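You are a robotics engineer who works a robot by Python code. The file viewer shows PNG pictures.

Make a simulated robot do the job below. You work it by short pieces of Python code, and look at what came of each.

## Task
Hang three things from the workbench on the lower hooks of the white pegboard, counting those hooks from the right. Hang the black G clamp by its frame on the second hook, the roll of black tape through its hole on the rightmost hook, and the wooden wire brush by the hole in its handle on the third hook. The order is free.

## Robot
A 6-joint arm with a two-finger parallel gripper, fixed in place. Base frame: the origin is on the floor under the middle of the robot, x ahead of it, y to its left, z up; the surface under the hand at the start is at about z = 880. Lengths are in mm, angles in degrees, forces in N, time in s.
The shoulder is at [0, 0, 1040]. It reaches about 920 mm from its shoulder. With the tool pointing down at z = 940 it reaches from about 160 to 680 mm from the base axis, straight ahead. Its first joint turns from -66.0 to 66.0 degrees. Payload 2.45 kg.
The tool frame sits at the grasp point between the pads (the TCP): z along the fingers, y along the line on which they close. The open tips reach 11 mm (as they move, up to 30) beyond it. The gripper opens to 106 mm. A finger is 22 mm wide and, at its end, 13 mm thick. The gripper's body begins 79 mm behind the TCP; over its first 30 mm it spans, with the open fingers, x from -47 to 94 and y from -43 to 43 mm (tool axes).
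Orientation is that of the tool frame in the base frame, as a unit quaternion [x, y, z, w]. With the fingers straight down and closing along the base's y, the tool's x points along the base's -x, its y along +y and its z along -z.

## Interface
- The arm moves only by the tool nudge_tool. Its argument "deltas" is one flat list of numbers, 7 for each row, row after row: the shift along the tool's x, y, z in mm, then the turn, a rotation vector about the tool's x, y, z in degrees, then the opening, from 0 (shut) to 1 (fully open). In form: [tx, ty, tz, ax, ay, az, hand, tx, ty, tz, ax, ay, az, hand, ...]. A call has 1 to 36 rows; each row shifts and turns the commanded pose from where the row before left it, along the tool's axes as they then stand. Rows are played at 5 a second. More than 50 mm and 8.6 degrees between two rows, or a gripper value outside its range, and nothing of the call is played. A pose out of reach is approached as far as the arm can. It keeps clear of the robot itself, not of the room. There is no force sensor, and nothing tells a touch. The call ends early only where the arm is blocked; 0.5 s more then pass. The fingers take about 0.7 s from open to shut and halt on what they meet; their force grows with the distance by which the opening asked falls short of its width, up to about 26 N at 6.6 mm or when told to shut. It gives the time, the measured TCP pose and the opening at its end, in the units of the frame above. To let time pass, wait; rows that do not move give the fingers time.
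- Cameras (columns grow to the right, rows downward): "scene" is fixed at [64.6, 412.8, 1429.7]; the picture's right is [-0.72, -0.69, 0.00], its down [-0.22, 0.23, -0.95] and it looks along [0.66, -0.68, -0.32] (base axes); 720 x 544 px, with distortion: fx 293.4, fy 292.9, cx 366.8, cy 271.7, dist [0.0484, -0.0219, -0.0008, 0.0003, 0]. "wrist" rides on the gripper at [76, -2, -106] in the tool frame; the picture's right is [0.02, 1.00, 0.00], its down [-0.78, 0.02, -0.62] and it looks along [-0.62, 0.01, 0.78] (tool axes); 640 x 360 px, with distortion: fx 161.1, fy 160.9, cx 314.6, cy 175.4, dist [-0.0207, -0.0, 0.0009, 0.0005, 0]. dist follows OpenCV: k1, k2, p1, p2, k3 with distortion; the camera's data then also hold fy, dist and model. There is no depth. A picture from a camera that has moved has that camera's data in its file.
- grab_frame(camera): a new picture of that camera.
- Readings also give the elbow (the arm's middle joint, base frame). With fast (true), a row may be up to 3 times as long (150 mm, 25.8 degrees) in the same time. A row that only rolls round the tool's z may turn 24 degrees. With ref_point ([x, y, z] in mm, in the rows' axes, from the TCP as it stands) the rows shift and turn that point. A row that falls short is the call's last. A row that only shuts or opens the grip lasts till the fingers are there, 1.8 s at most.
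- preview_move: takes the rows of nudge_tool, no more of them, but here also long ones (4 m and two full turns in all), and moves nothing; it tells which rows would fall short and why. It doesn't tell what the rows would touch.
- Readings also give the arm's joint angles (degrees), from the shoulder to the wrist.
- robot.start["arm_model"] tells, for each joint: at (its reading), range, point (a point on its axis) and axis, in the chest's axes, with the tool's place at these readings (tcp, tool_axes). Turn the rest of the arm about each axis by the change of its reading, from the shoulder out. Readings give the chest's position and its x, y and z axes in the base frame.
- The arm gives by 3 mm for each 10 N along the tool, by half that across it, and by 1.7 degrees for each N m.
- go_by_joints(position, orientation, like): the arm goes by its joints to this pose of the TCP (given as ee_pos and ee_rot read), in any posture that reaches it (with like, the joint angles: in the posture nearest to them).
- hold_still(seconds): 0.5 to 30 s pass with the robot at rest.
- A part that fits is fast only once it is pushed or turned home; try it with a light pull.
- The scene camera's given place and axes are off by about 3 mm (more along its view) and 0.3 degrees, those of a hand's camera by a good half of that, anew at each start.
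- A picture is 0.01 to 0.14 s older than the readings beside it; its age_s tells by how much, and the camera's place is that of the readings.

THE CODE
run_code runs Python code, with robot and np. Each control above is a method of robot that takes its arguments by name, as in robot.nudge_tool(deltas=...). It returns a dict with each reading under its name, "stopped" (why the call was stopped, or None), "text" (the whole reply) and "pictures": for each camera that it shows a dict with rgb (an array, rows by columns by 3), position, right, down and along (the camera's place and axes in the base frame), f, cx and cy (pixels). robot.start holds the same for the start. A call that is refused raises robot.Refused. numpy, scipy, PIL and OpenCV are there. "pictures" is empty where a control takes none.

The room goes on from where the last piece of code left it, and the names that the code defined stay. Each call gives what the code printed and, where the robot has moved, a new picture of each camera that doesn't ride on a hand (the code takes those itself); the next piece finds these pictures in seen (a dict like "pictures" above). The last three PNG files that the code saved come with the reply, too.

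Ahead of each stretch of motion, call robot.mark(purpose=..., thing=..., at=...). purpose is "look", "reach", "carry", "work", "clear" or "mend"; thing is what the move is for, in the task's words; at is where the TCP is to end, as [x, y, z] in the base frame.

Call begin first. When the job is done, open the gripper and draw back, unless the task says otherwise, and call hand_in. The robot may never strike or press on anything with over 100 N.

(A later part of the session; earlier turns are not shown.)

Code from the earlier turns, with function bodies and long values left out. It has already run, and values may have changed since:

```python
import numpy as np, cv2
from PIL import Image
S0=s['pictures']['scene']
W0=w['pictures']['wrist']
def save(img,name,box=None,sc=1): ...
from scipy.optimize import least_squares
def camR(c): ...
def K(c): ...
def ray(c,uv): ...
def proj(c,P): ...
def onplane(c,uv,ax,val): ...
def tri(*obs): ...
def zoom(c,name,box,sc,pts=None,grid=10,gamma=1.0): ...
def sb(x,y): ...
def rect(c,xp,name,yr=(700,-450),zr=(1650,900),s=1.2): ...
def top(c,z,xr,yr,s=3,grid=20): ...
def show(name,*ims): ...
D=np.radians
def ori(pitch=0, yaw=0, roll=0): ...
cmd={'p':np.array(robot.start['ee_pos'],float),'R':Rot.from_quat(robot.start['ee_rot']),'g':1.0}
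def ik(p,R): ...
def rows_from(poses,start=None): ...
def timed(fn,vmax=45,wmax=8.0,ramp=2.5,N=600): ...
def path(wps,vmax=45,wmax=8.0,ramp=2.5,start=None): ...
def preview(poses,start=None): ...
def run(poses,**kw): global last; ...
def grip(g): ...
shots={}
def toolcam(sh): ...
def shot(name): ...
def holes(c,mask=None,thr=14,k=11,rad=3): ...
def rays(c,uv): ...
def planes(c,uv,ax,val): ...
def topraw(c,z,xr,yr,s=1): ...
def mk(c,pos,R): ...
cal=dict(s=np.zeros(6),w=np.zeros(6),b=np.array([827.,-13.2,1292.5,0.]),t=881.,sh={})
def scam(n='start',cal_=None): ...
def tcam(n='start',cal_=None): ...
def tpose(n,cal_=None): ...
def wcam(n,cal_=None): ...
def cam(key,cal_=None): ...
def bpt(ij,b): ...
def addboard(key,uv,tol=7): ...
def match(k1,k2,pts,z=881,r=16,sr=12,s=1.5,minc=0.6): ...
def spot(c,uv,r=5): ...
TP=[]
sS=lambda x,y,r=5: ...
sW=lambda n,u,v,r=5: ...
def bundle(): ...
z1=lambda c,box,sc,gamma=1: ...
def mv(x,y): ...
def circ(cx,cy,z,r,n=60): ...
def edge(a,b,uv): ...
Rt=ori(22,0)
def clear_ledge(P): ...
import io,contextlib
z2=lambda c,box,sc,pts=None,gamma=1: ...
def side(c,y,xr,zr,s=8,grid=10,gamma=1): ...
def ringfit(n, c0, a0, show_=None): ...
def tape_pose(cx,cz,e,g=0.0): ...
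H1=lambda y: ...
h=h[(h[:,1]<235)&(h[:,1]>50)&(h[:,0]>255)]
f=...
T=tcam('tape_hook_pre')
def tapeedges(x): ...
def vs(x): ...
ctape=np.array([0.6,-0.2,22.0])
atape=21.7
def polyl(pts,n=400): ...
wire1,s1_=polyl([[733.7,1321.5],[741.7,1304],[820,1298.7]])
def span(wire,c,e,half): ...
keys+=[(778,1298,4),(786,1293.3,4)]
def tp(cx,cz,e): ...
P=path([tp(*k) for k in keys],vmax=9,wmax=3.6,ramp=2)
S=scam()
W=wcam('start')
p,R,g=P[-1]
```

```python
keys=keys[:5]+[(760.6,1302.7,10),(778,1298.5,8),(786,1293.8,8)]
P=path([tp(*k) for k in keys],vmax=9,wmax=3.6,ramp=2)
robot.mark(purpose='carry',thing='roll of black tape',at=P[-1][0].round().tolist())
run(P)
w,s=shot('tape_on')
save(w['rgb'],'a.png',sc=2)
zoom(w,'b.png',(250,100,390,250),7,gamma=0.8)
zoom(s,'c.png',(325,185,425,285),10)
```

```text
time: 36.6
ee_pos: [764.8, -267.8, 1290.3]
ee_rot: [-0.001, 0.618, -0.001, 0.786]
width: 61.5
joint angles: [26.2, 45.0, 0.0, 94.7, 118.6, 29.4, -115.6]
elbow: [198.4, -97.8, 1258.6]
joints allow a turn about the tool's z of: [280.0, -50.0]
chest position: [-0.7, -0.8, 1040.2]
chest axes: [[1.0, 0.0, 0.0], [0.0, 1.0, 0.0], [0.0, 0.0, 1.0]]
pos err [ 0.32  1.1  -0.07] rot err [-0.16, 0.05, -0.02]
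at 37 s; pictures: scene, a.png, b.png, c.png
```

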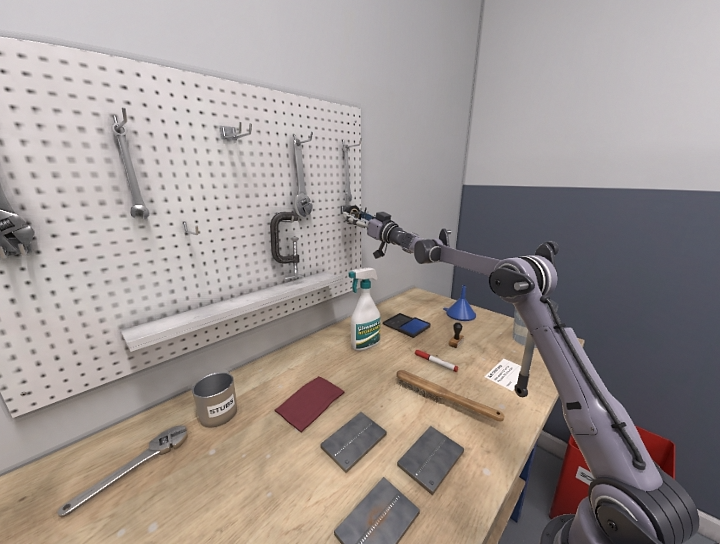

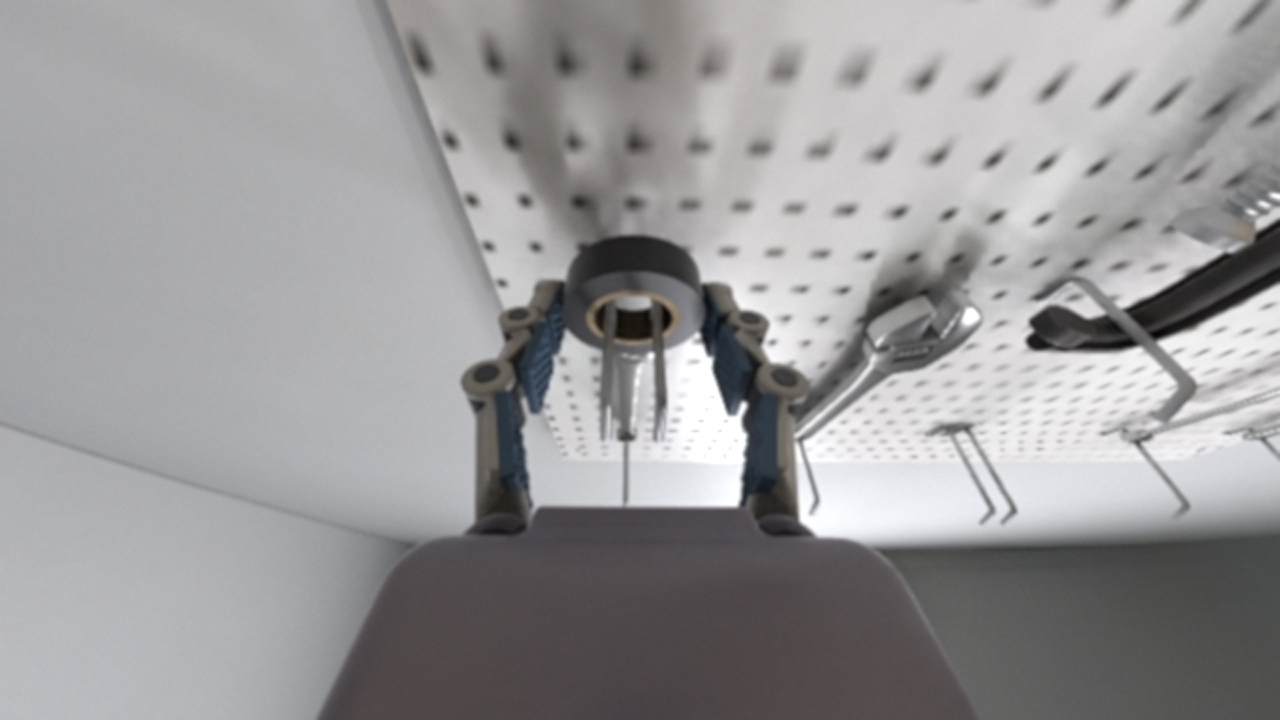

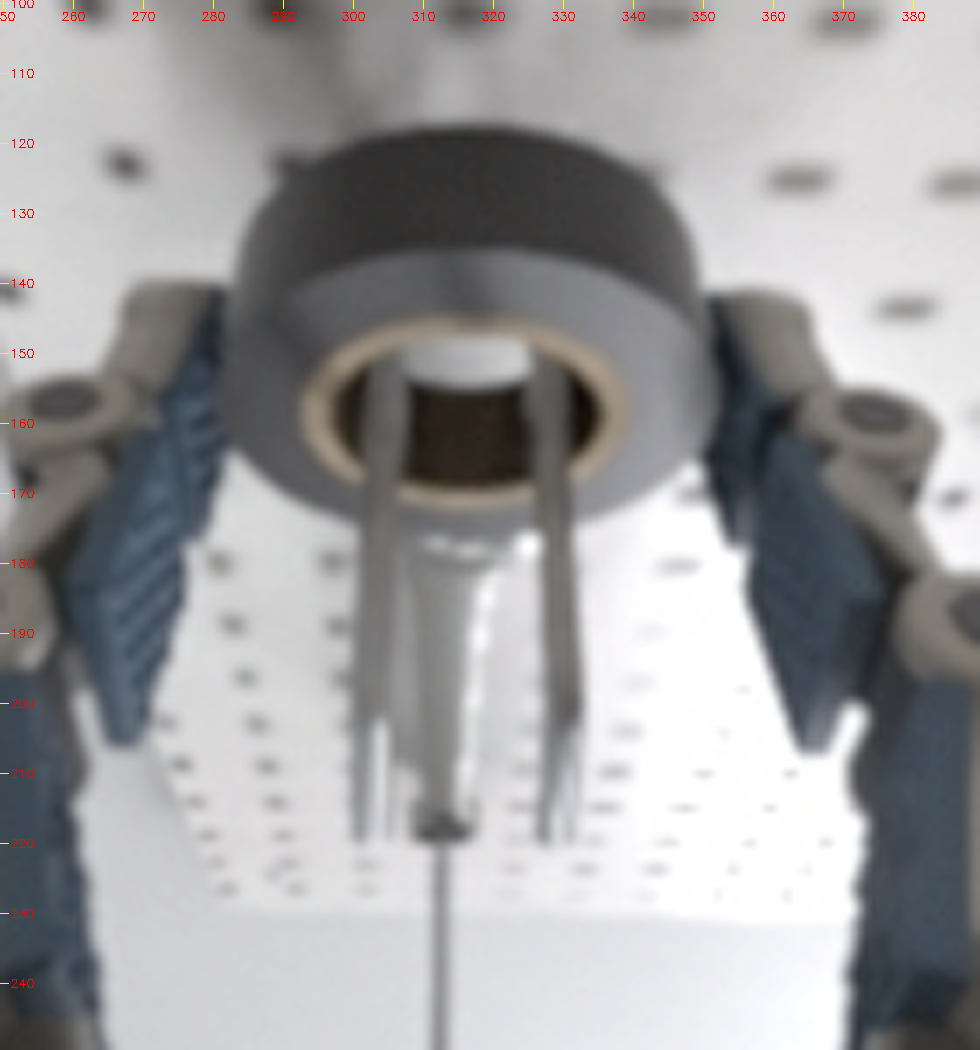

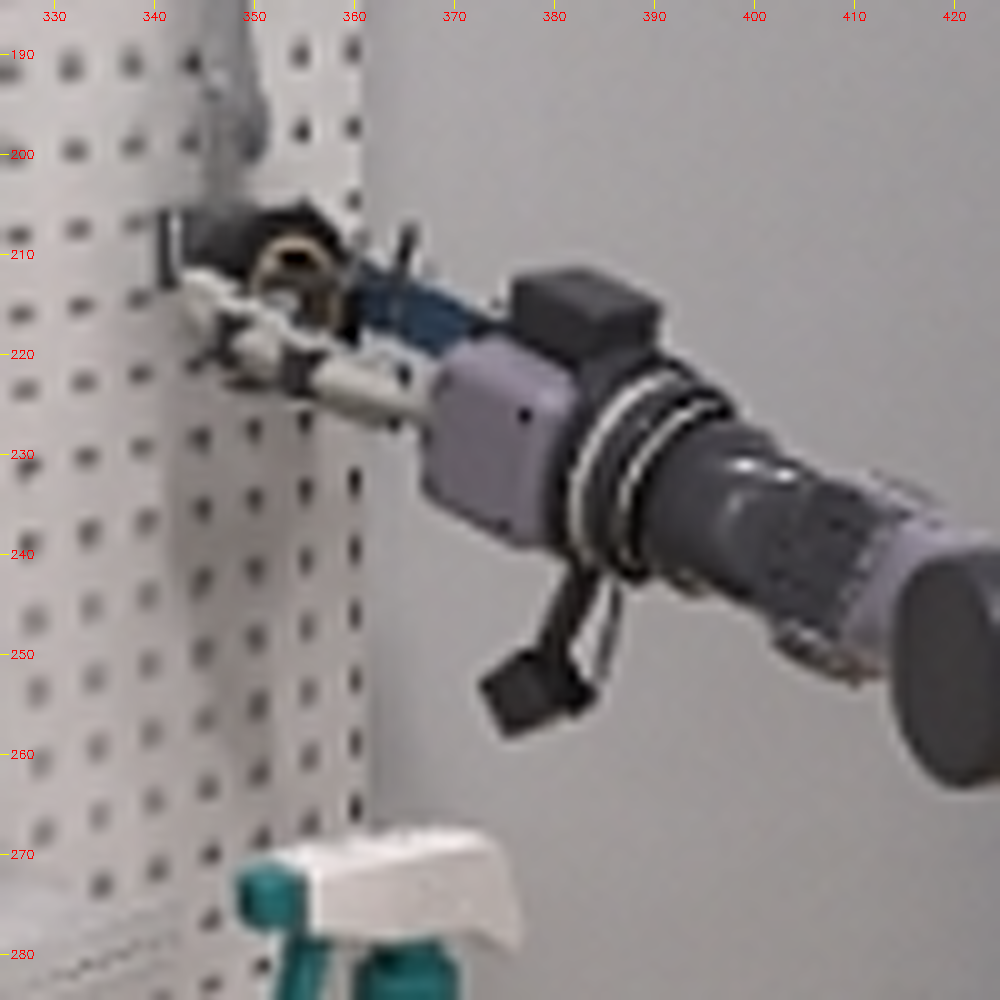

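```python
hole0=np.array([219.3,-168.2,919.0]);yawb=8.4;PHI=22
bdir=np.array([np.cos(D(yawb)),np.sin(D(yawb)),0])
Rb=ori(-PHI,yawb);zb=Rb.as_matrix()[:,2]
pgb=hole0+95*bdir-[0,0,7.5]-12*zb;preb=pgb-60*zb+[0,0,5]
print(pgb,ik(pgb,Rb),preb,ik(preb,Rb))
p0=cmd['p'].copy();R0=cmd['R']
st=dict(p=p0,R=R0,g=0.8)
PB=path([(p0+[-55,0,3],ori(99),0.8),((590,-245,1280),ori(62),0.7),((440,-175,1130),ori(5,5),0.55),(preb,Rb,0.5)],vmax=42,wmax=8.2,ramp=3,start=st)
preview([(p0,R0,0.8)]+PB)
for p,R,g in PB: print(p,ik(p,R),(p+R.apply([102,0,-120])))
# hook-side poses
def brush_pose(hx,hz,e,hin,phi,y=214.):
    R=ori(90-e+phi,0,180);return np.array([hx,y,hz])-R.apply(hin),R
hin=Rb.inv().apply(hole0-[0,0,7.5]-pgb);print('hole in tool',hin)
for k in [(735,1336,62),(744,1316,62),(751,1303,35),(762,1301,12)]:
    p,R=brush_pose(*k,hin,PHI);print(p,ik(p,R))
```

```text
[ 317.73 -153.67  922.63] [ 19.39  21.82 133.29 -10.67 109.35 -29.61 338.41] [ 339.96 -150.38  983.26] [ 18.04  17.96 120.   -10.2  109.6  -28.21 377.9 ]
22 rows; max step 40.0 7.8
every row is in reach
[ 757.85 -268.9  1291.03] [  26.55   43.53   95.56  118.23   29.56 -115.03  539.32] [ 664.97 -268.9  1163.84]
[ 737.92 -268.9  1292.54] [  27.48   39.18   97.36  115.02   29.86 -112.04  524.44] [ 642.08 -268.9  1167.56]
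[ 704.61 -268.83 1293.34] [  29.2    32.21   98.65  106.68   30.26 -104.51  502.1 ] [ 600.63 -268.83 1175.06]
[ 671.87 -265.51 1291.82] [ 30.77  25.2   96.59  91.28  30.78 -91.1  487.48] [ 553.05 -265.51 1188.45]
[ 648.07 -260.8  1289.5 ] [ 31.61  20.64  92.85  76.54  32.32 -78.56 484.97] [ 516.31 -260.8  1203.23]
[ 626.63 -255.44 1286.64] [ 32.03  17.48  88.53  63.27  35.01 -67.58 488.5 ] [ 484.37 -255.44 1219.07]
[ 605.37 -249.48 1283.08] [ 32.15  15.31  84.1   51.74  38.67 -58.38 495.28] [ 455.25 -249.48 1235.46]
[ 582.12 -242.57 1277.88] [ 32.05  13.63  80.08  41.94  43.14 -50.93 502.08] [ 426.93 -242.62 1251.09]
[ 560.07 -234.28 1267.56] [ 31.52  12.63  77.28  33.57  48.16 -45.   507.18] [ 402.67 -235.02 1262.08]
[ 539.96 -225.01 1252.6 ] [ 30.55  12.23  75.79  26.34  53.6  -40.21 510.19] [ 383.28 -227.   1268.52]
[ 520.94 -215.09 1233.98] [ 29.24  12.15  75.59  20.09  59.41 -36.34 510.53] [ 367.89 -218.65 1270.96]
[ 502.34 -204.77 1212.21] [ 27.69  12.24  76.69  14.68  65.54 -33.23 507.73] [ 355.74 -210.05 1269.55]
[ 483.42 -194.31 1187.57] [ 26.    12.39  79.1   10.    71.98 -30.8  501.35] [ 345.99 -201.31 1264.18]
[ 463.24 -184.12 1160.17] [ 24.31  12.55  82.81   5.93  78.67 -29.01 490.9 ] [ 337.52 -192.67 1254.65]
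[ 440.18 -175.06 1130.22] [ 22.81  12.63  87.83   2.36  85.53 -27.9  475.59] [ 328.43 -184.82 1240.77]
[ 415.92 -167.67 1099.31] [ 21.55  12.76  93.81  -0.81  91.99 -27.35 456.35] [ 319.02 -177.92 1223.04]
[ 392.86 -161.14 1067.31] [ 20.33  13.37 100.57  -3.73  97.85 -27.14 434.81] [ 310.75 -171.11 1201.34]
[ 370.92 -155.74 1034.33] [ 19.26  14.6  107.97  -6.44 103.06 -27.28 411.98] [ 302.91 -164.87 1176.09]
[ 353.44 -152.31 1006.18] [ 18.51  16.22 114.53  -8.57 106.88 -27.69 392.82] [ 296.32 -160.45 1152.72]
[ 343.29 -150.79  989.02] [ 18.15  17.48 118.62  -9.8  108.95 -28.06 381.57] [ 292.25 -158.27 1137.82]
[ 339.96 -150.38  983.26] [ 18.04  17.96 120.   -10.2  109.6  -28.21 377.9 ] [ 290.88 -157.63 1132.73]
hole in tool [88.08 -0.   47.59]
[ 641.93  214.   1299.11] [ -24.54   31.41   61.34  -26.33   45.82 -144.62  579.68]
[ 650.93  214.   1279.11] [ -24.13   30.9    66.1   -25.97   45.64 -145.13  571.96]
[ 684.82  214.   1227.88] [ -24.73   24.07   99.22  -61.11   27.75 -116.03  475.75]
[ 730.43  214.   1205.99] [ -22.85   37.45  114.83 -114.42   24.83  -67.6   468.58]
at 37 s; pictures: scene
```

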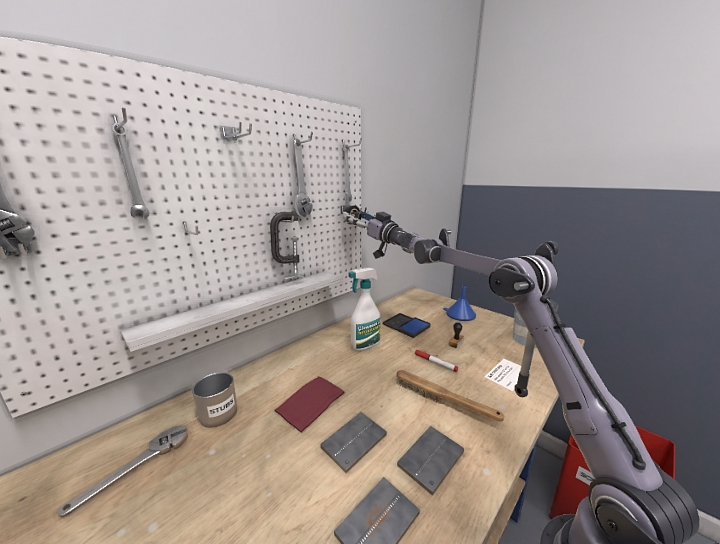

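```python
robot.mark(purpose='clear',thing='roll of black tape',at=(p0+[-55,0,3]).round().tolist())
run([(p0,R0,0.8)])
robot.mark(purpose='reach',thing='wooden wire brush',at=pgb.round().tolist())
run(PB)
w,s=shot('brush_pre')
save(w['rgb'],'a.png',sc=2)
W=wcam('brush_pre')
show('b.png',top(W,917,(190,480),(-200,-100),4),top(scam(),917,(190,480),(-200,-100),4))
show('c.png',z2(w,(285,0,350,65),10),z2(s,(325,185,390,250),10))
```

```text
time: 37.2
ee_pos: [764.3, -268.1, 1290.2]
ee_rot: [0.0, 0.617, 0.0, 0.787]
width: 84.8
joint angles: [26.3, 45.0, 0.0, 94.9, 119.0, 29.4, -115.7]
elbow: [198.4, -97.8, 1258.6]
joints allow a turn about the tool's z of: [280.0, -50.0]
chest position: [-0.7, -0.8, 1040.2]
chest axes: [[1.0, 0.0, 0.0], [0.0, 1.0, 0.0], [0.0, 0.0, 1.0]]
pos err [-0.18  0.8  -0.17] rot err [0.0, -0.11, 0.0]
time: 41.8
ee_pos: [339.3, -149.3, 983.9]
ee_rot: [-0.07, 0.979, -0.014, -0.189]
width: 53.4
joint angles: [18.0, 17.7, 0.0, 120.0, -10.2, 109.4, -28.0]
elbow: [91.1, -29.1, 1338.9]
joints allow a turn about the tool's z of: [200.0, -140.0]
chest position: [-0.7, -0.8, 1040.2]
chest axes: [[1.0, 0.0, 0.0], [0.0, 1.0, 0.0], [0.0, 0.0, 1.0]]
pos err [-0.66  1.08  0.64] rot err [-0.03, -0.15, -0.21]
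at 42 s; pictures: scene, b.png, t.png, c.png
```

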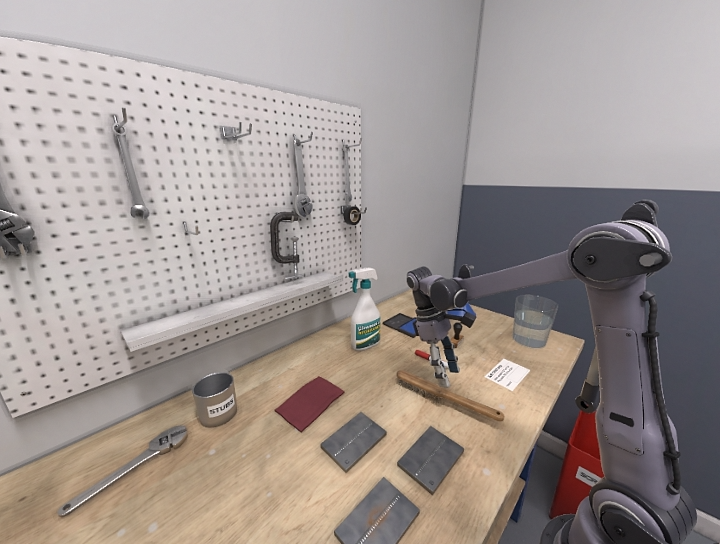

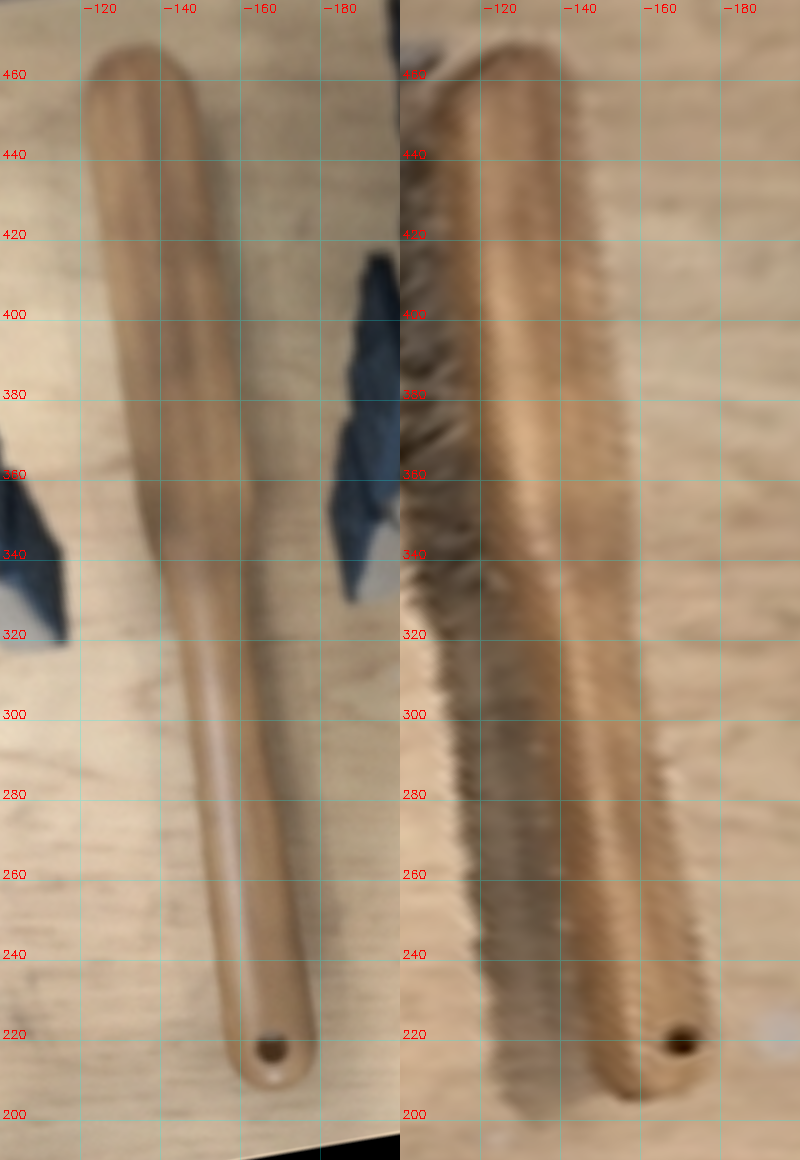

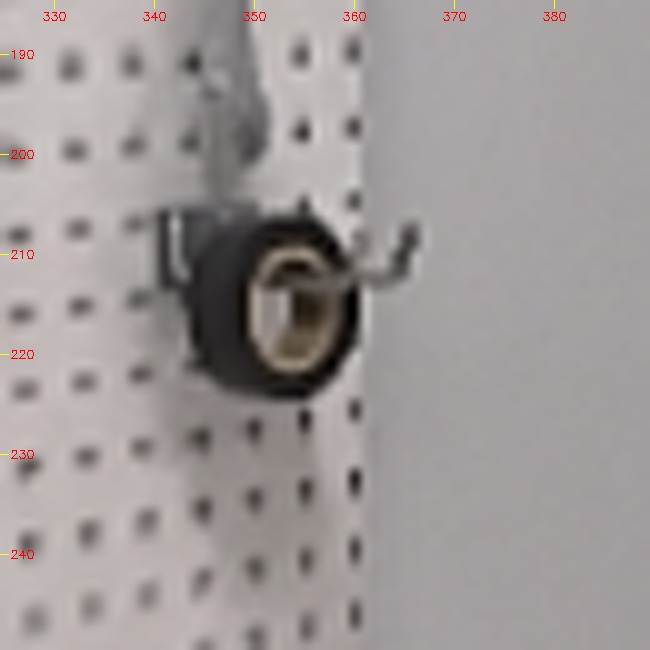

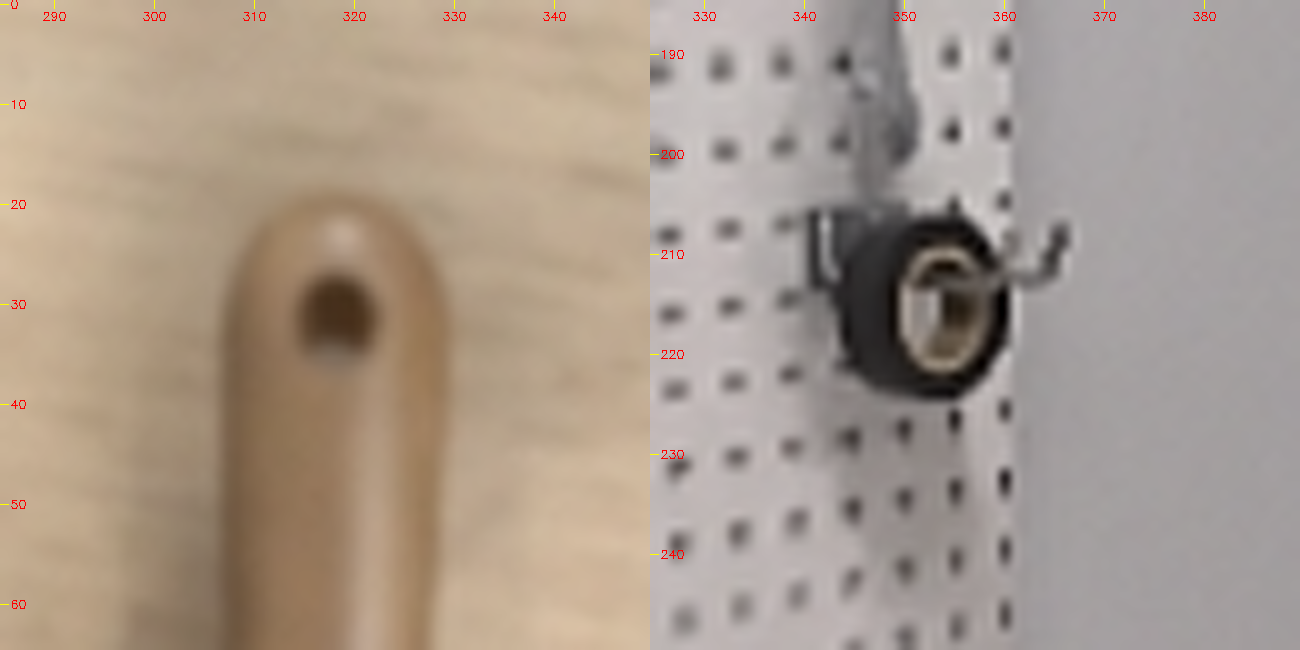

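```python
yawb=8.0;bdir=np.array([np.cos(D(yawb)),np.sin(D(yawb)),0]);Rb=ori(-PHI,yawb);zb=Rb.as_matrix()[:,2]
hole0=np.array([219.2,-167.7,919.0])
pgb=hole0+95*bdir-[0,0,7.5]-13*zb;print(pgb)
robot.mark(purpose='reach',thing='wooden wire brush',at=pgb.round().tolist())
P=path([(pgb,Rb,0.36)],vmax=22,ramp=2)+[(pgb,Rb,0.0)]
run(P)
w,s=shot('brush_grip')
save(w['rgb'],'a.png',sc=2)
z2=lambda c,box,sc,pts=None,gamma=1:(zoom(c,'/tmp/zz.png',box,sc,pts=pts,grid=10,gamma=gamma),np.array(Image.open('/tmp/zz.png')))[1]
show('b.png',z2(w,(290,0,345,55),12,gamma=0.8),z2(w,(290,135,345,190),12,gamma=0.8))
show('c.png',z2(s,(390,350,515,430),10))
```

```text
[ 318.1  -153.8   923.55]
time: 43.9
ee_pos: [317.8, -152.7, 923.4]
ee_rot: [-0.067, 0.979, -0.014, -0.19]
width: 19.5
joint angles: [19.3, 21.6, 0.0, 133.0, -10.5, 109.3, -29.0]
elbow: [109.3, -38.5, 1330.2]
joints allow a turn about the tool's z of: [200.0, -140.0]
chest position: [-0.7, -0.8, 1040.2]
chest axes: [[1.0, 0.0, 0.0], [0.0, 1.0, 0.0], [0.0, 0.0, 1.0]]
pos err [-0.3   1.1  -0.15] rot err [-0.11, -0.04, -0.15]
at 44 s; pictures: scene, b.png, zz.png, c.png
```

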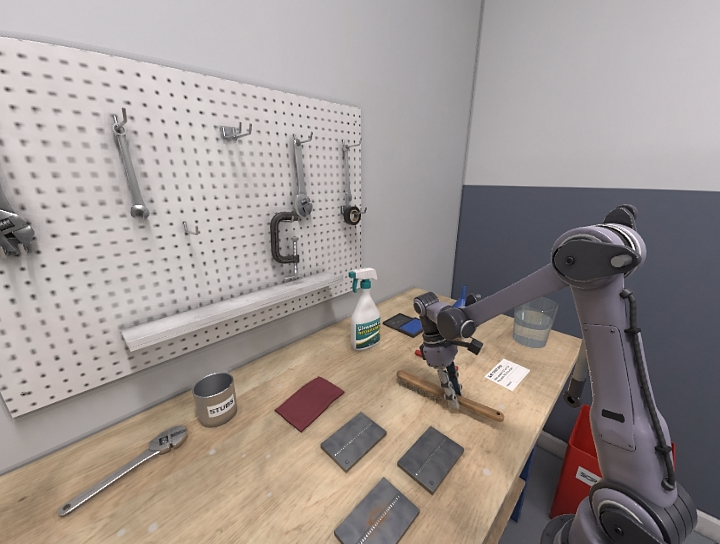

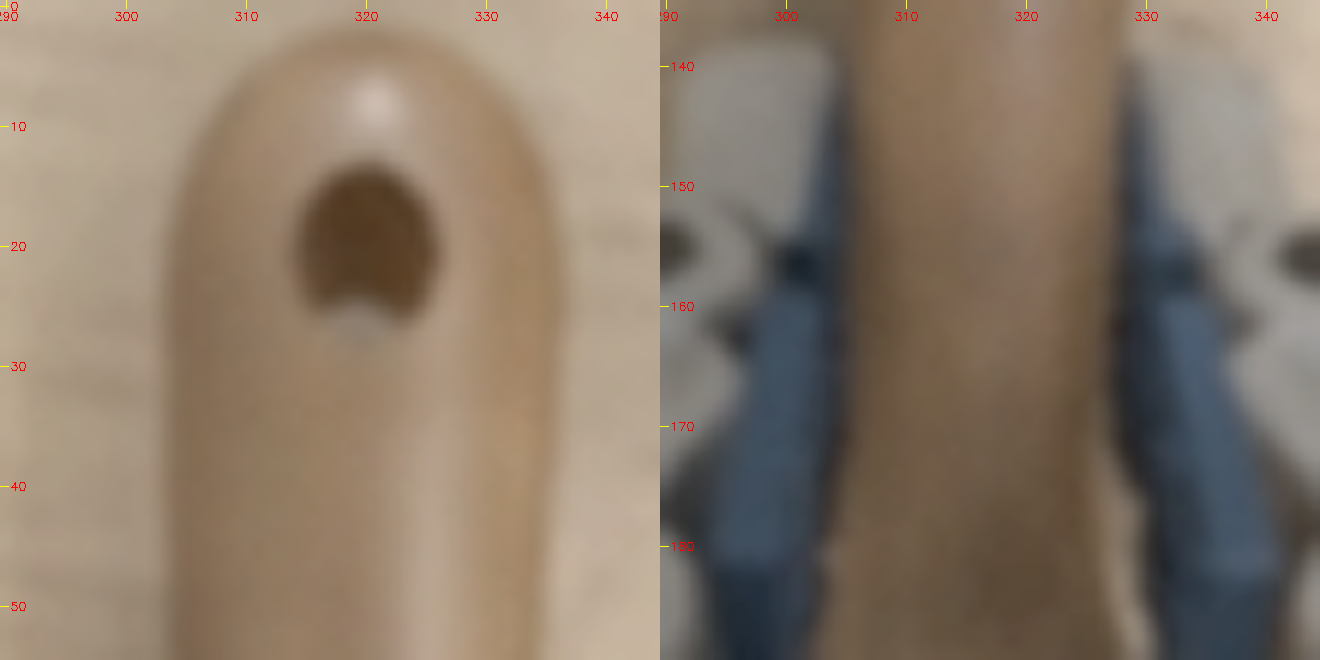

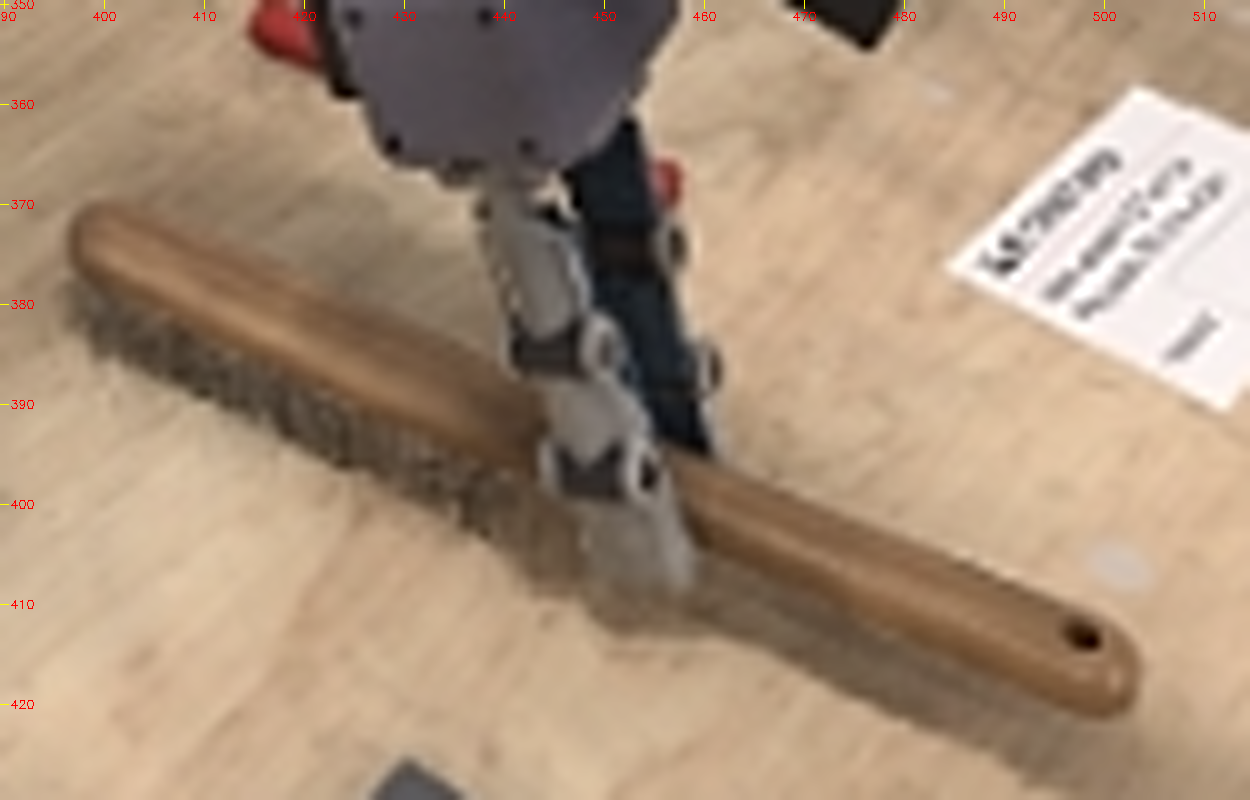

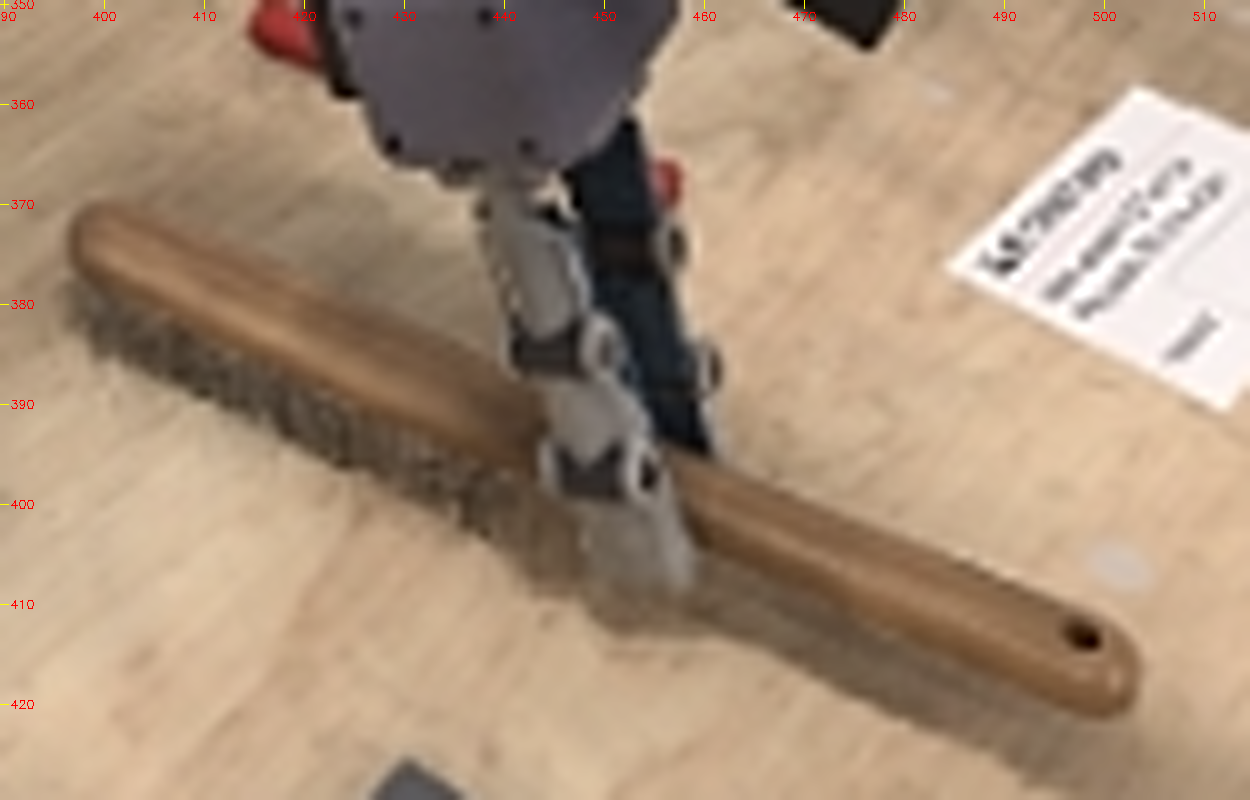

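```python
def darkc(c,uv,r=4):
    g=c['rgb'].astype(np.float32).sum(2);u,v=uv;yy,xx=np.mgrid[-r:r+1,-r:r+1]
    for it in range(5):
        p=cv2.getRectSubPix(g,(2*r+1,2*r+1),(float(u),float(v)));wv=np.clip((np.percentile(p,60)+p.min())/2+20-p,0,None);u+=(wv*xx).sum()/wv.sum();v+=(wv*yy).sum()/wv.sum()
    return np.array([u,v])
sg=darkc(shots['brush_grip']['s'],(498,413),3);sp=darkc(shots['brush_pre']['s'],(498,413),3);print(sg,sp)
A=wcam('brush_pre');B=wcam('brush_grip');S=scam()
print('pre',*tri((S,sp),(A,(318.3,31.9))),'grip',*tri((S,sg),(B,(319.9,20.6))),'wrist only',*tri((A,(318.3,31.9)),(B,(319.9,20.6))))
for zt_ in (918,919,920):
    far,near,l,r=[onplane(B,uv,2,zt_) for uv in [(320,13),(319.6,28.6),(314,20.5),(326,20.7)]]
    o,d=ray(B,(319.6,24.5));t=((far-o)@bdir)/(d@bdir);bot=o+d*t
    print(zt_,'dia',np.linalg.norm(far-near),np.linalg.norm(l-r),'centre',(far+near)/2,'depth',zt_-bot[2])
print('end',onplane(B,(320,2),2,914),'sides',onplane(B,(303.3,25),2,912),onplane(B,(336.7,25),2,912))
# side profile from the scene camera
def vplane(c,p0,dirv,ar,zr,s=5):
    a=np.arange(ar[0],ar[1],1/s);zs=np.arange(zr[1],zr[0],-1/s);A_,Z=np.meshgrid(a,zs)
    P=p0[None]+A_.ravel()[:,None]*dirv;P[:,2]=Z.ravel();uv=proj(c,P).reshape(*Z.shape,2).astype(np.float32)
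    im=cv2.remap(c['rgb'],uv[...,0],uv[...,1],cv2.INTER_CUBIC).copy()
    for z in range(880,zr[1],10):cv2.line(im,(0,int((zr[1]-z)*s)),(im.shape[1],int((zr[1]-z)*s)),(0,255,255),1)
    for x in range(0,ar[1],20):cv2.putText(im,str(x),(int((x-ar[0])*s),12),0,0.4,(255,0,0),1)
    return im
nb=np.array([-bdir[1],bdir[0],0])
Image.fromarray(np.vstack([vplane(scam(),hole0,bdir,(-25,265),(870,940)),vplane(scam(),hole0+11*nb,bdir,(-25,265),(870,940))])).save('a.png')
save(shots['brush_grip']['w']['rgb'],'b.png',sc=2)
```

```text
[497.97 413.32] [497.86 412.78]
pre [ 219.17 -167.81  919.15] [0.25 0.25] grip [ 218.72 -167.7   918.05] [0.22 0.22] wrist only [ 218.61 -167.68  917.47] [0.07 0.07]
918 dia 8.950856632493986 8.139579600044991 centre [ 219.06 -167.62  918.  ] depth 12.767183902887382
919 dia 8.883232685649515 8.078084871572637 centre [ 219.59 -167.58  919.  ] depth 12.670727507588936
920 dia 8.815608738805041 8.016590143100311 centre [ 220.12 -167.53  920.  ] depth 12.574271112290603
end [ 206.14 -169.48  914.  ] sides [ 220.23 -179.08  912.  ] [ 216.35 -155.59  912.  ]
at 44 s; pictures: a.png, b.png
```

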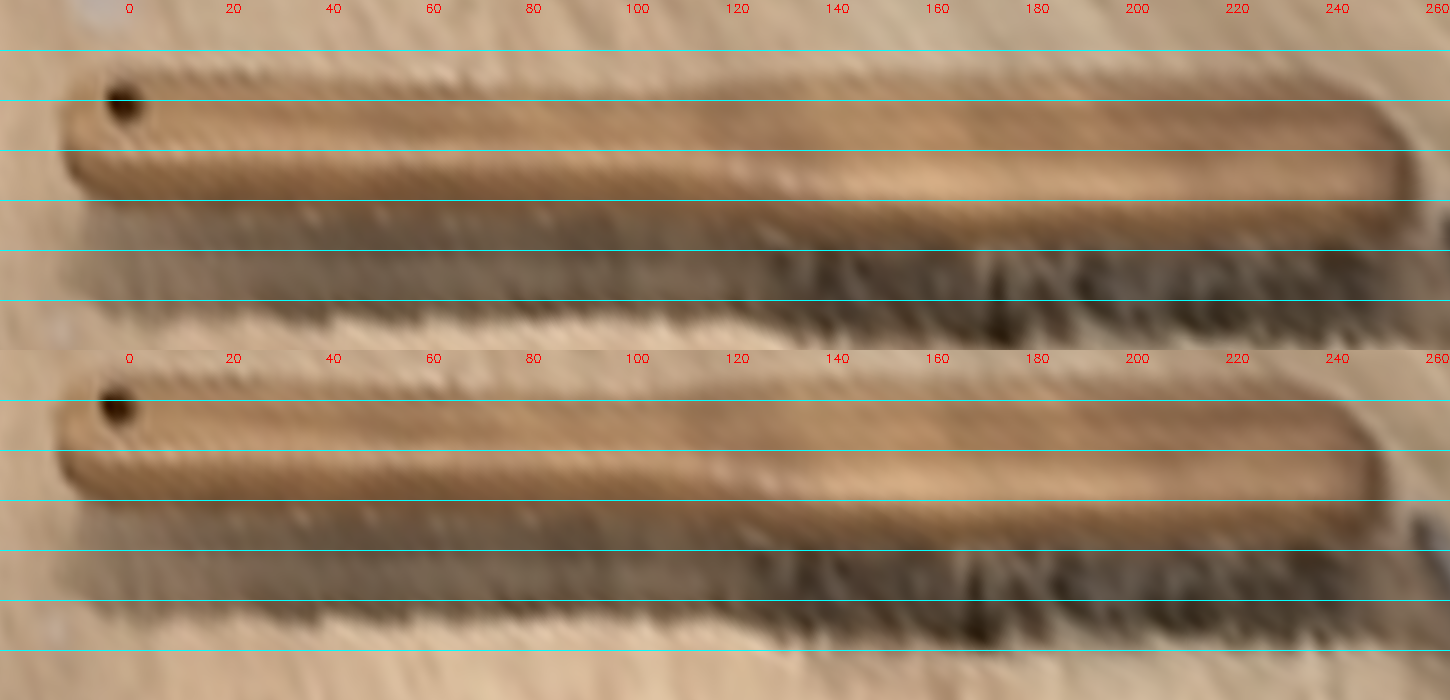

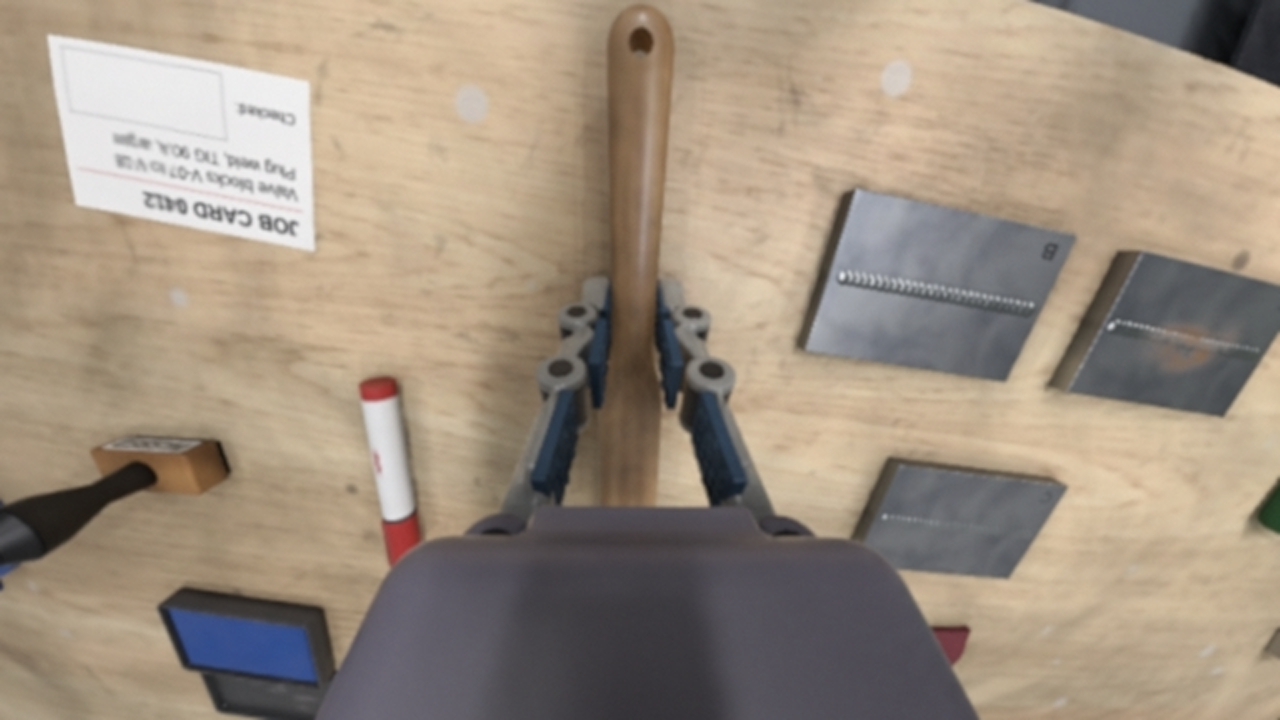

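```python
def addobs(i,o): TP[i][1].append(o)
for n in('brush_pre','brush_grip'):
    for i,P_ in[(4,[191.2,-50.6,880]),(5,[233.3,-240.6,880])]:
        uv=proj(wcam(n),P_);q=spot(shots[n]['w'],uv,11);print(n,uv,q);addobs(i,(n,q))
    uv=proj(wcam(n),[310,-319.1,880]);g=cv2.cvtColor(shots[n]['w']['rgb'],cv2.COLOR_RGB2GRAY)
    q=cv2.cornerSubPix(shots[n]['w']['rgb'][...,2].copy(),np.array([[uv]],np.float32),(4,4),(-1,-1),(3,50,1e-3))[0,0];print(uv,q);addobs(7,(n,q.astype(float)))
addobs(12,('brush_pre',np.array([318.3,31.9])))
TP.append((None,[('S',sg),('brush_grip',np.array([319.9,20.6]))]))
with contextlib.redirect_stdout(io.StringIO()) as f: bundle()
print('\n'.join(f.getvalue().split('\n')[9:24]));print(cal['w'],cal['b'],cal['t'],cal['sh']['brush_pre'],cal['sh']['brush_grip'])
Ht,_=tri((scam(),sg),(wcam('brush_grip'),(319.9,20.6)));p,R=tpose('brush_grip')
htop=R.inv().apply(Ht-p);nup=R.inv().apply([0,0,1.]);print(Ht,htop,nup)
PHI=np.degrees(np.arctan2(nup[0],-nup[2]));hin=htop-6.8*nup;print(PHI,hin)
```

```text
brush_pre [415.03  43.46] [414.46  43.23]
brush_pre [256.66  51.72] [256.26  51.91]
[193.8  107.03] [194.08 107.52]
brush_grip [449.74  38.52] [447.73  38.55]
brush_grip [236.11  50.97] [235.2   51.58]
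[157.08 124.62] [156.67 125.17]
[614.25 298.06 879.89] [[0.0, 0.2], [-0.0, -0.1], [-0.0, 0.1]]
[559.59 257.59 879.87] [[0.0, 0.1], [0.0, -0.2], [-0.0, 0.1]]
[522.77 224.36 879.88] [[0.0, 0.1], [-0.0, 0.0]]
[452.96 259.95 879.88] [[-0.2, -0.0], [-0.1, -0.1]]
[191.12 -51.58 879.83] [[0.2, -0.4], [-0.1, -0.1], [-0.1, 0.1], [0.2, 0.0]]
[ 233.49 -241.13  879.86] [[-0.0, -0.3], [-0.0, -0.1], [0.1, 0.1], [-0.0, -0.1]]
[ 294.69 -507.38  879.87] [[-0.1, 0.0], [-0.1, -0.1]]
[ 310.31 -319.2   879.87] [[-0.3, 0.1], [-0.1, 0.0], [-0.2, -0.1], [0.1, 0.0]]
[543.35  -0.04 883.44] [[0.0, 0.2], [-0.6, -0.5], [0.2, 0.4], [0.3, 0.2]]
[521.22 146.47 884.76] [[-0.4, -0.9], [0.5, -0.3], [-0.4, -0.1], [0.4, 0.3]]
[617.4  156.2  886.05] [[-0.1, -0.2], [-0.3, 0.2], [0.2, -0.4], [0.4, 0.5]]
[ 481.39 -100.95  892.58] [[-0.1, -0.0], [0.0, -0.0], [-0.2, -0.1]]
[ 219.38 -167.85  919.25] [[-0.3, -0.0], [0.0, -0.3], [-0.0, -0.0]]
[ 218.8  -167.23  918.43] [[-0.2, 0.1], [-0.0, -0.0]]
tip [ 11.   -53.22   7.91] -53.05
[-0.81 -1.63 -0.31 -0.16 -0.12  0.09] [ 826.44  -14.63 1292.37   -0.01] 879.8680676914382 [ 0.   -0.15 -0.   -0.02 -0.01 -0.01] [-0.15  0.32  0.15  0.03  0.02 -0.02]
[ 218.7  -167.32  918.55] [90.97  0.09 42.34] [ 0.37  0.   -0.93]
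22.018389308705128 [88.42  0.08 48.65]
at 44 s; pictures: none, as the robot has not moved
```

```python
HY=214.0
def bp(hx,hz,e,y=HY,off=(0,0,0)):
    R=ori(-(90-e+PHI),180);return (np.array([hx,y,hz])+off-R.apply(hin),R,0.0)
print(bp(762,1301,12)[0])
robot.mark(purpose='carry',thing='wooden wire brush',at=bp(762,1301,12)[0].round().tolist())
P=path([(pgb+[2,2,40],ori(-22,yawb+1),0)],vmax=14,ramp=2.5)
run(P)
w,s=shot('brush_lift')
show('b.png',z2(shots['brush_grip']['w'],(290,0,345,55),12,gamma=0.8),z2(w,(290,0,345,55),12,gamma=0.8))
zoom(s,'c.png',(390,335,520,430),9)
```

```text
[ 729.47  214.08 1205.47]
time: 45.4
ee_pos: [319.6, -153.2, 965.1]
ee_rot: [-0.076, 0.978, -0.015, -0.191]
width: 19.5
joint angles: [18.9, 16.9, 0.0, 124.8, -10.8, 109.4, -29.7]
elbow: [90.2, -29.4, 1339.9]
joints allow a turn about the tool's z of: [200.0, -140.0]
chest position: [-0.7, -0.8, 1040.2]
chest axes: [[1.0, 0.0, 0.0], [0.0, 1.0, 0.0], [0.0, 0.0, 1.0]]
pos err [-0.5  -1.4   1.55] rot err [-0.03, 0.1, -0.11]
at 45 s; pictures: scene, zz.png, b.png, c.png
```

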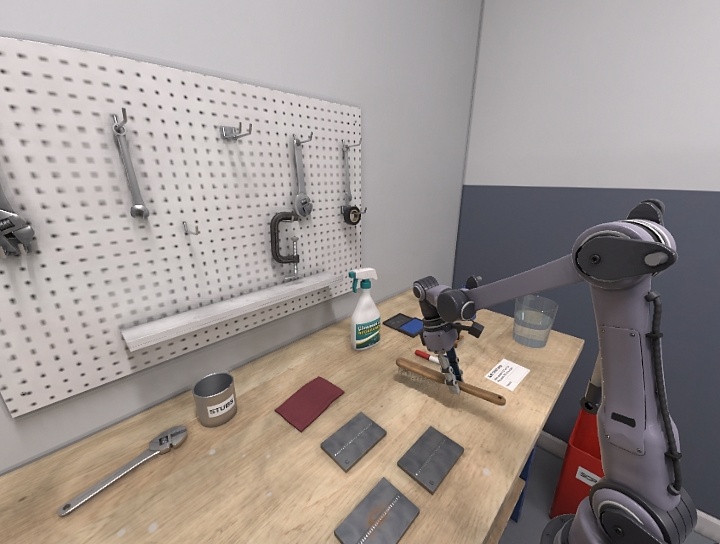

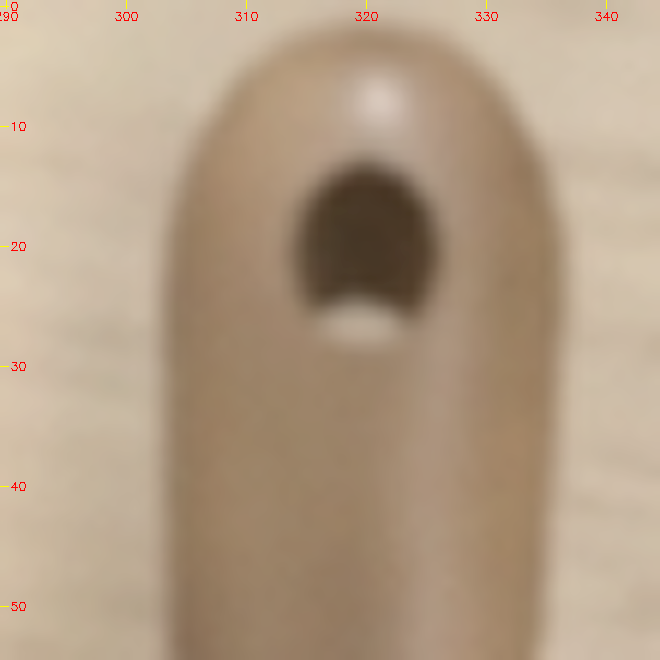

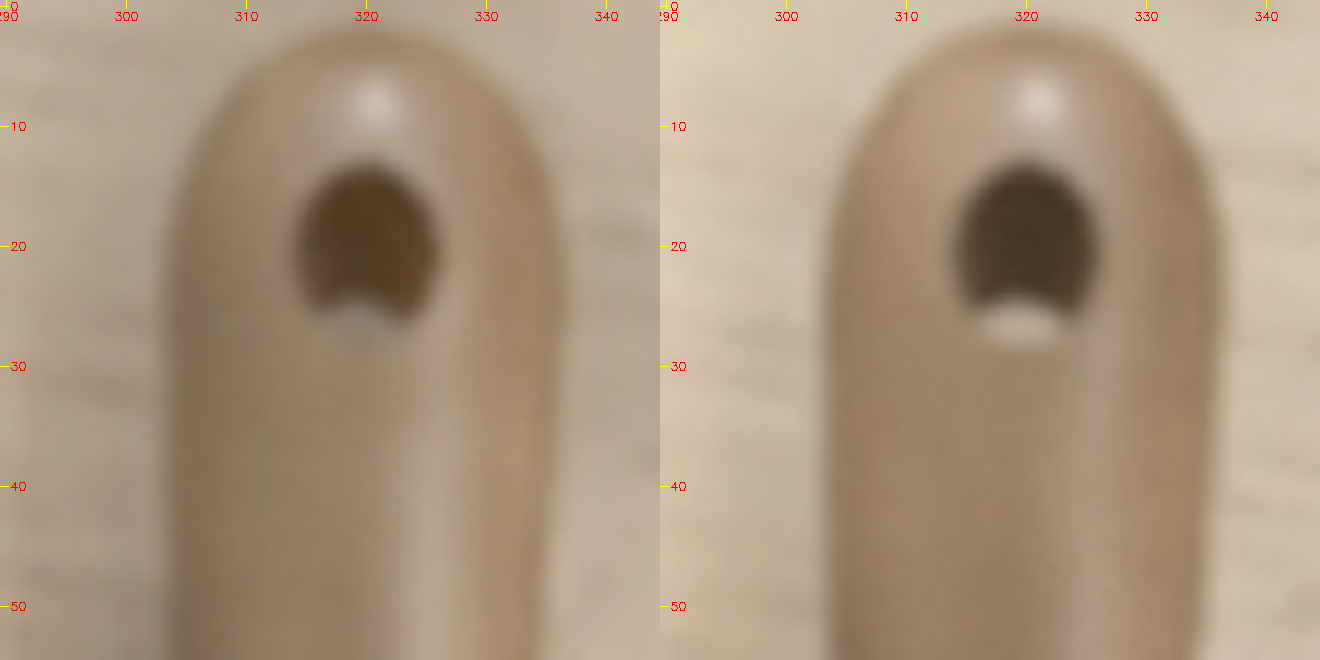

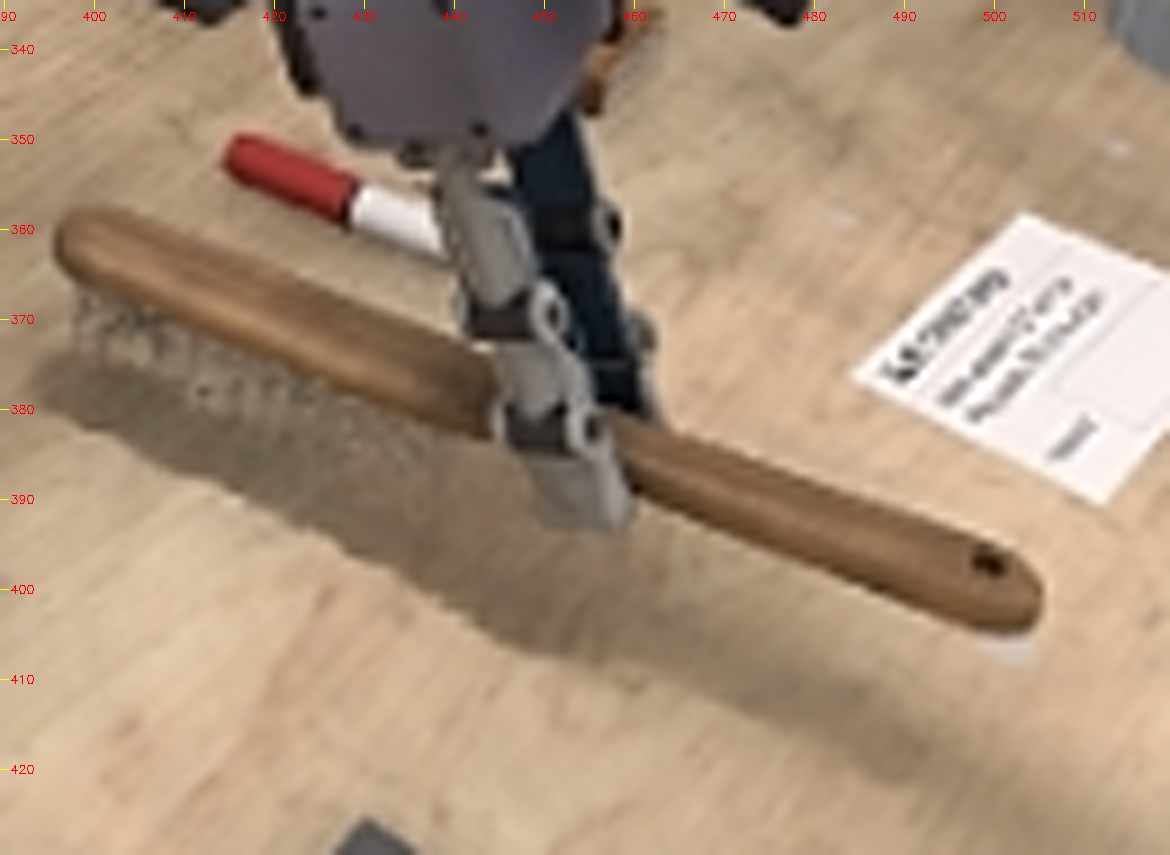

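```python
tip3=np.array([742.7,1319.4]);bend3=np.array([750.6,1302.2]);u65=np.array([-np.cos(D(65)),np.sin(D(65))])
a=tip3+32*u65;poseA=bp(a[0],a[1],58,y=HY-22);print(poseA[0],ik(*poseA[:2]))
PC=path([((350,-118,1040),ori(-23,38),0),((425,-25,1150),ori(-30,90),0),((540,115,1268),ori(-44,148),0),poseA],vmax=36,wmax=8.0,ramp=3.5)
preview(PC)
for p,R,g in PC[::2]+PC[-1:]: print(p.round(),ik(p,R).round(),(p+R.apply(hin)).round(),(p+R.apply(hin+250*np.array([-np.cos(D(22)),0,-np.sin(D(22))]))).round())
```

```text
[ 637.86  192.08 1305.43] [ -22.89   24.53   66.6   -28.18   41.8  -144.3   560.09]
26 rows; max step 30.1 7.7
every row is in reach
[ 321. -151.  967.] [ 19.  17. 124. -11. 109. -31. 354.] [ 222. -168.  955.] [ 469. -124.  955.]
[ 329. -142.  991.] [ 16.  14. 120. -13. 108. -37. 363.] [ 234. -174.  979.] [471. -93. 978.]
[ 346. -123. 1031.] [ 10.  11. 112. -16. 106. -47. 381.] [ 263. -180. 1020.] [ 469.  -38. 1017.]
[ 365. -100. 1067.] [  4.   9. 105. -20. 104. -56. 400.] [ 300. -177. 1059.] [ 461.   14. 1050.]
[ 386.  -74. 1099.] [ -2.   8.  99. -23. 101. -65. 419.] [ 343. -166. 1093.] [ 448.   61. 1077.]
[ 409.  -45. 1129.] [ -8.   8.  94. -27.  98. -75. 438.] [ 392. -145. 1128.] [ 433.  100. 1102.]
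[ 436.  -12. 1163.] [-14.   9.  88. -31.  94. -83. 462.] [ 446. -112. 1168.] [ 421.  133. 1127.]
[ 462.   23. 1196.] [-19.  10.  83. -34.  89. -92. 483.] [ 498.  -71. 1206.] [ 411.  158. 1152.]
[ 490.   59. 1228.] [ -23.   11.   78.  -37.   82. -101.  502.] [ 549.  -21. 1243.] [ 407.  173. 1176.]
[ 522.   97. 1256.] [ -25.   13.   74.  -39.   73. -110.  519.] [ 599.   35. 1279.] [ 416.  183. 1195.]
[ 562.  135. 1279.] [ -26.   16.   71.  -39.   63. -119.  533.] [ 649.   95. 1310.] [ 442.  189. 1206.]
[ 607.  170. 1297.] [ -25.   20.   68.  -35.   50. -133.  548.] [ 699.  154. 1335.] [ 484.  191. 1213.]
[ 634.  190. 1305.] [ -23.   24.   67.  -29.   43. -143.  559.] [ 726.  188. 1347.] [ 513.  192. 1216.]
[ 638.  192. 1305.] [ -23.   25.   67.  -28.   42. -144.  560.] [ 729.  192. 1348.] [ 517.  192. 1216.]
at 45 s; pictures: scene
```

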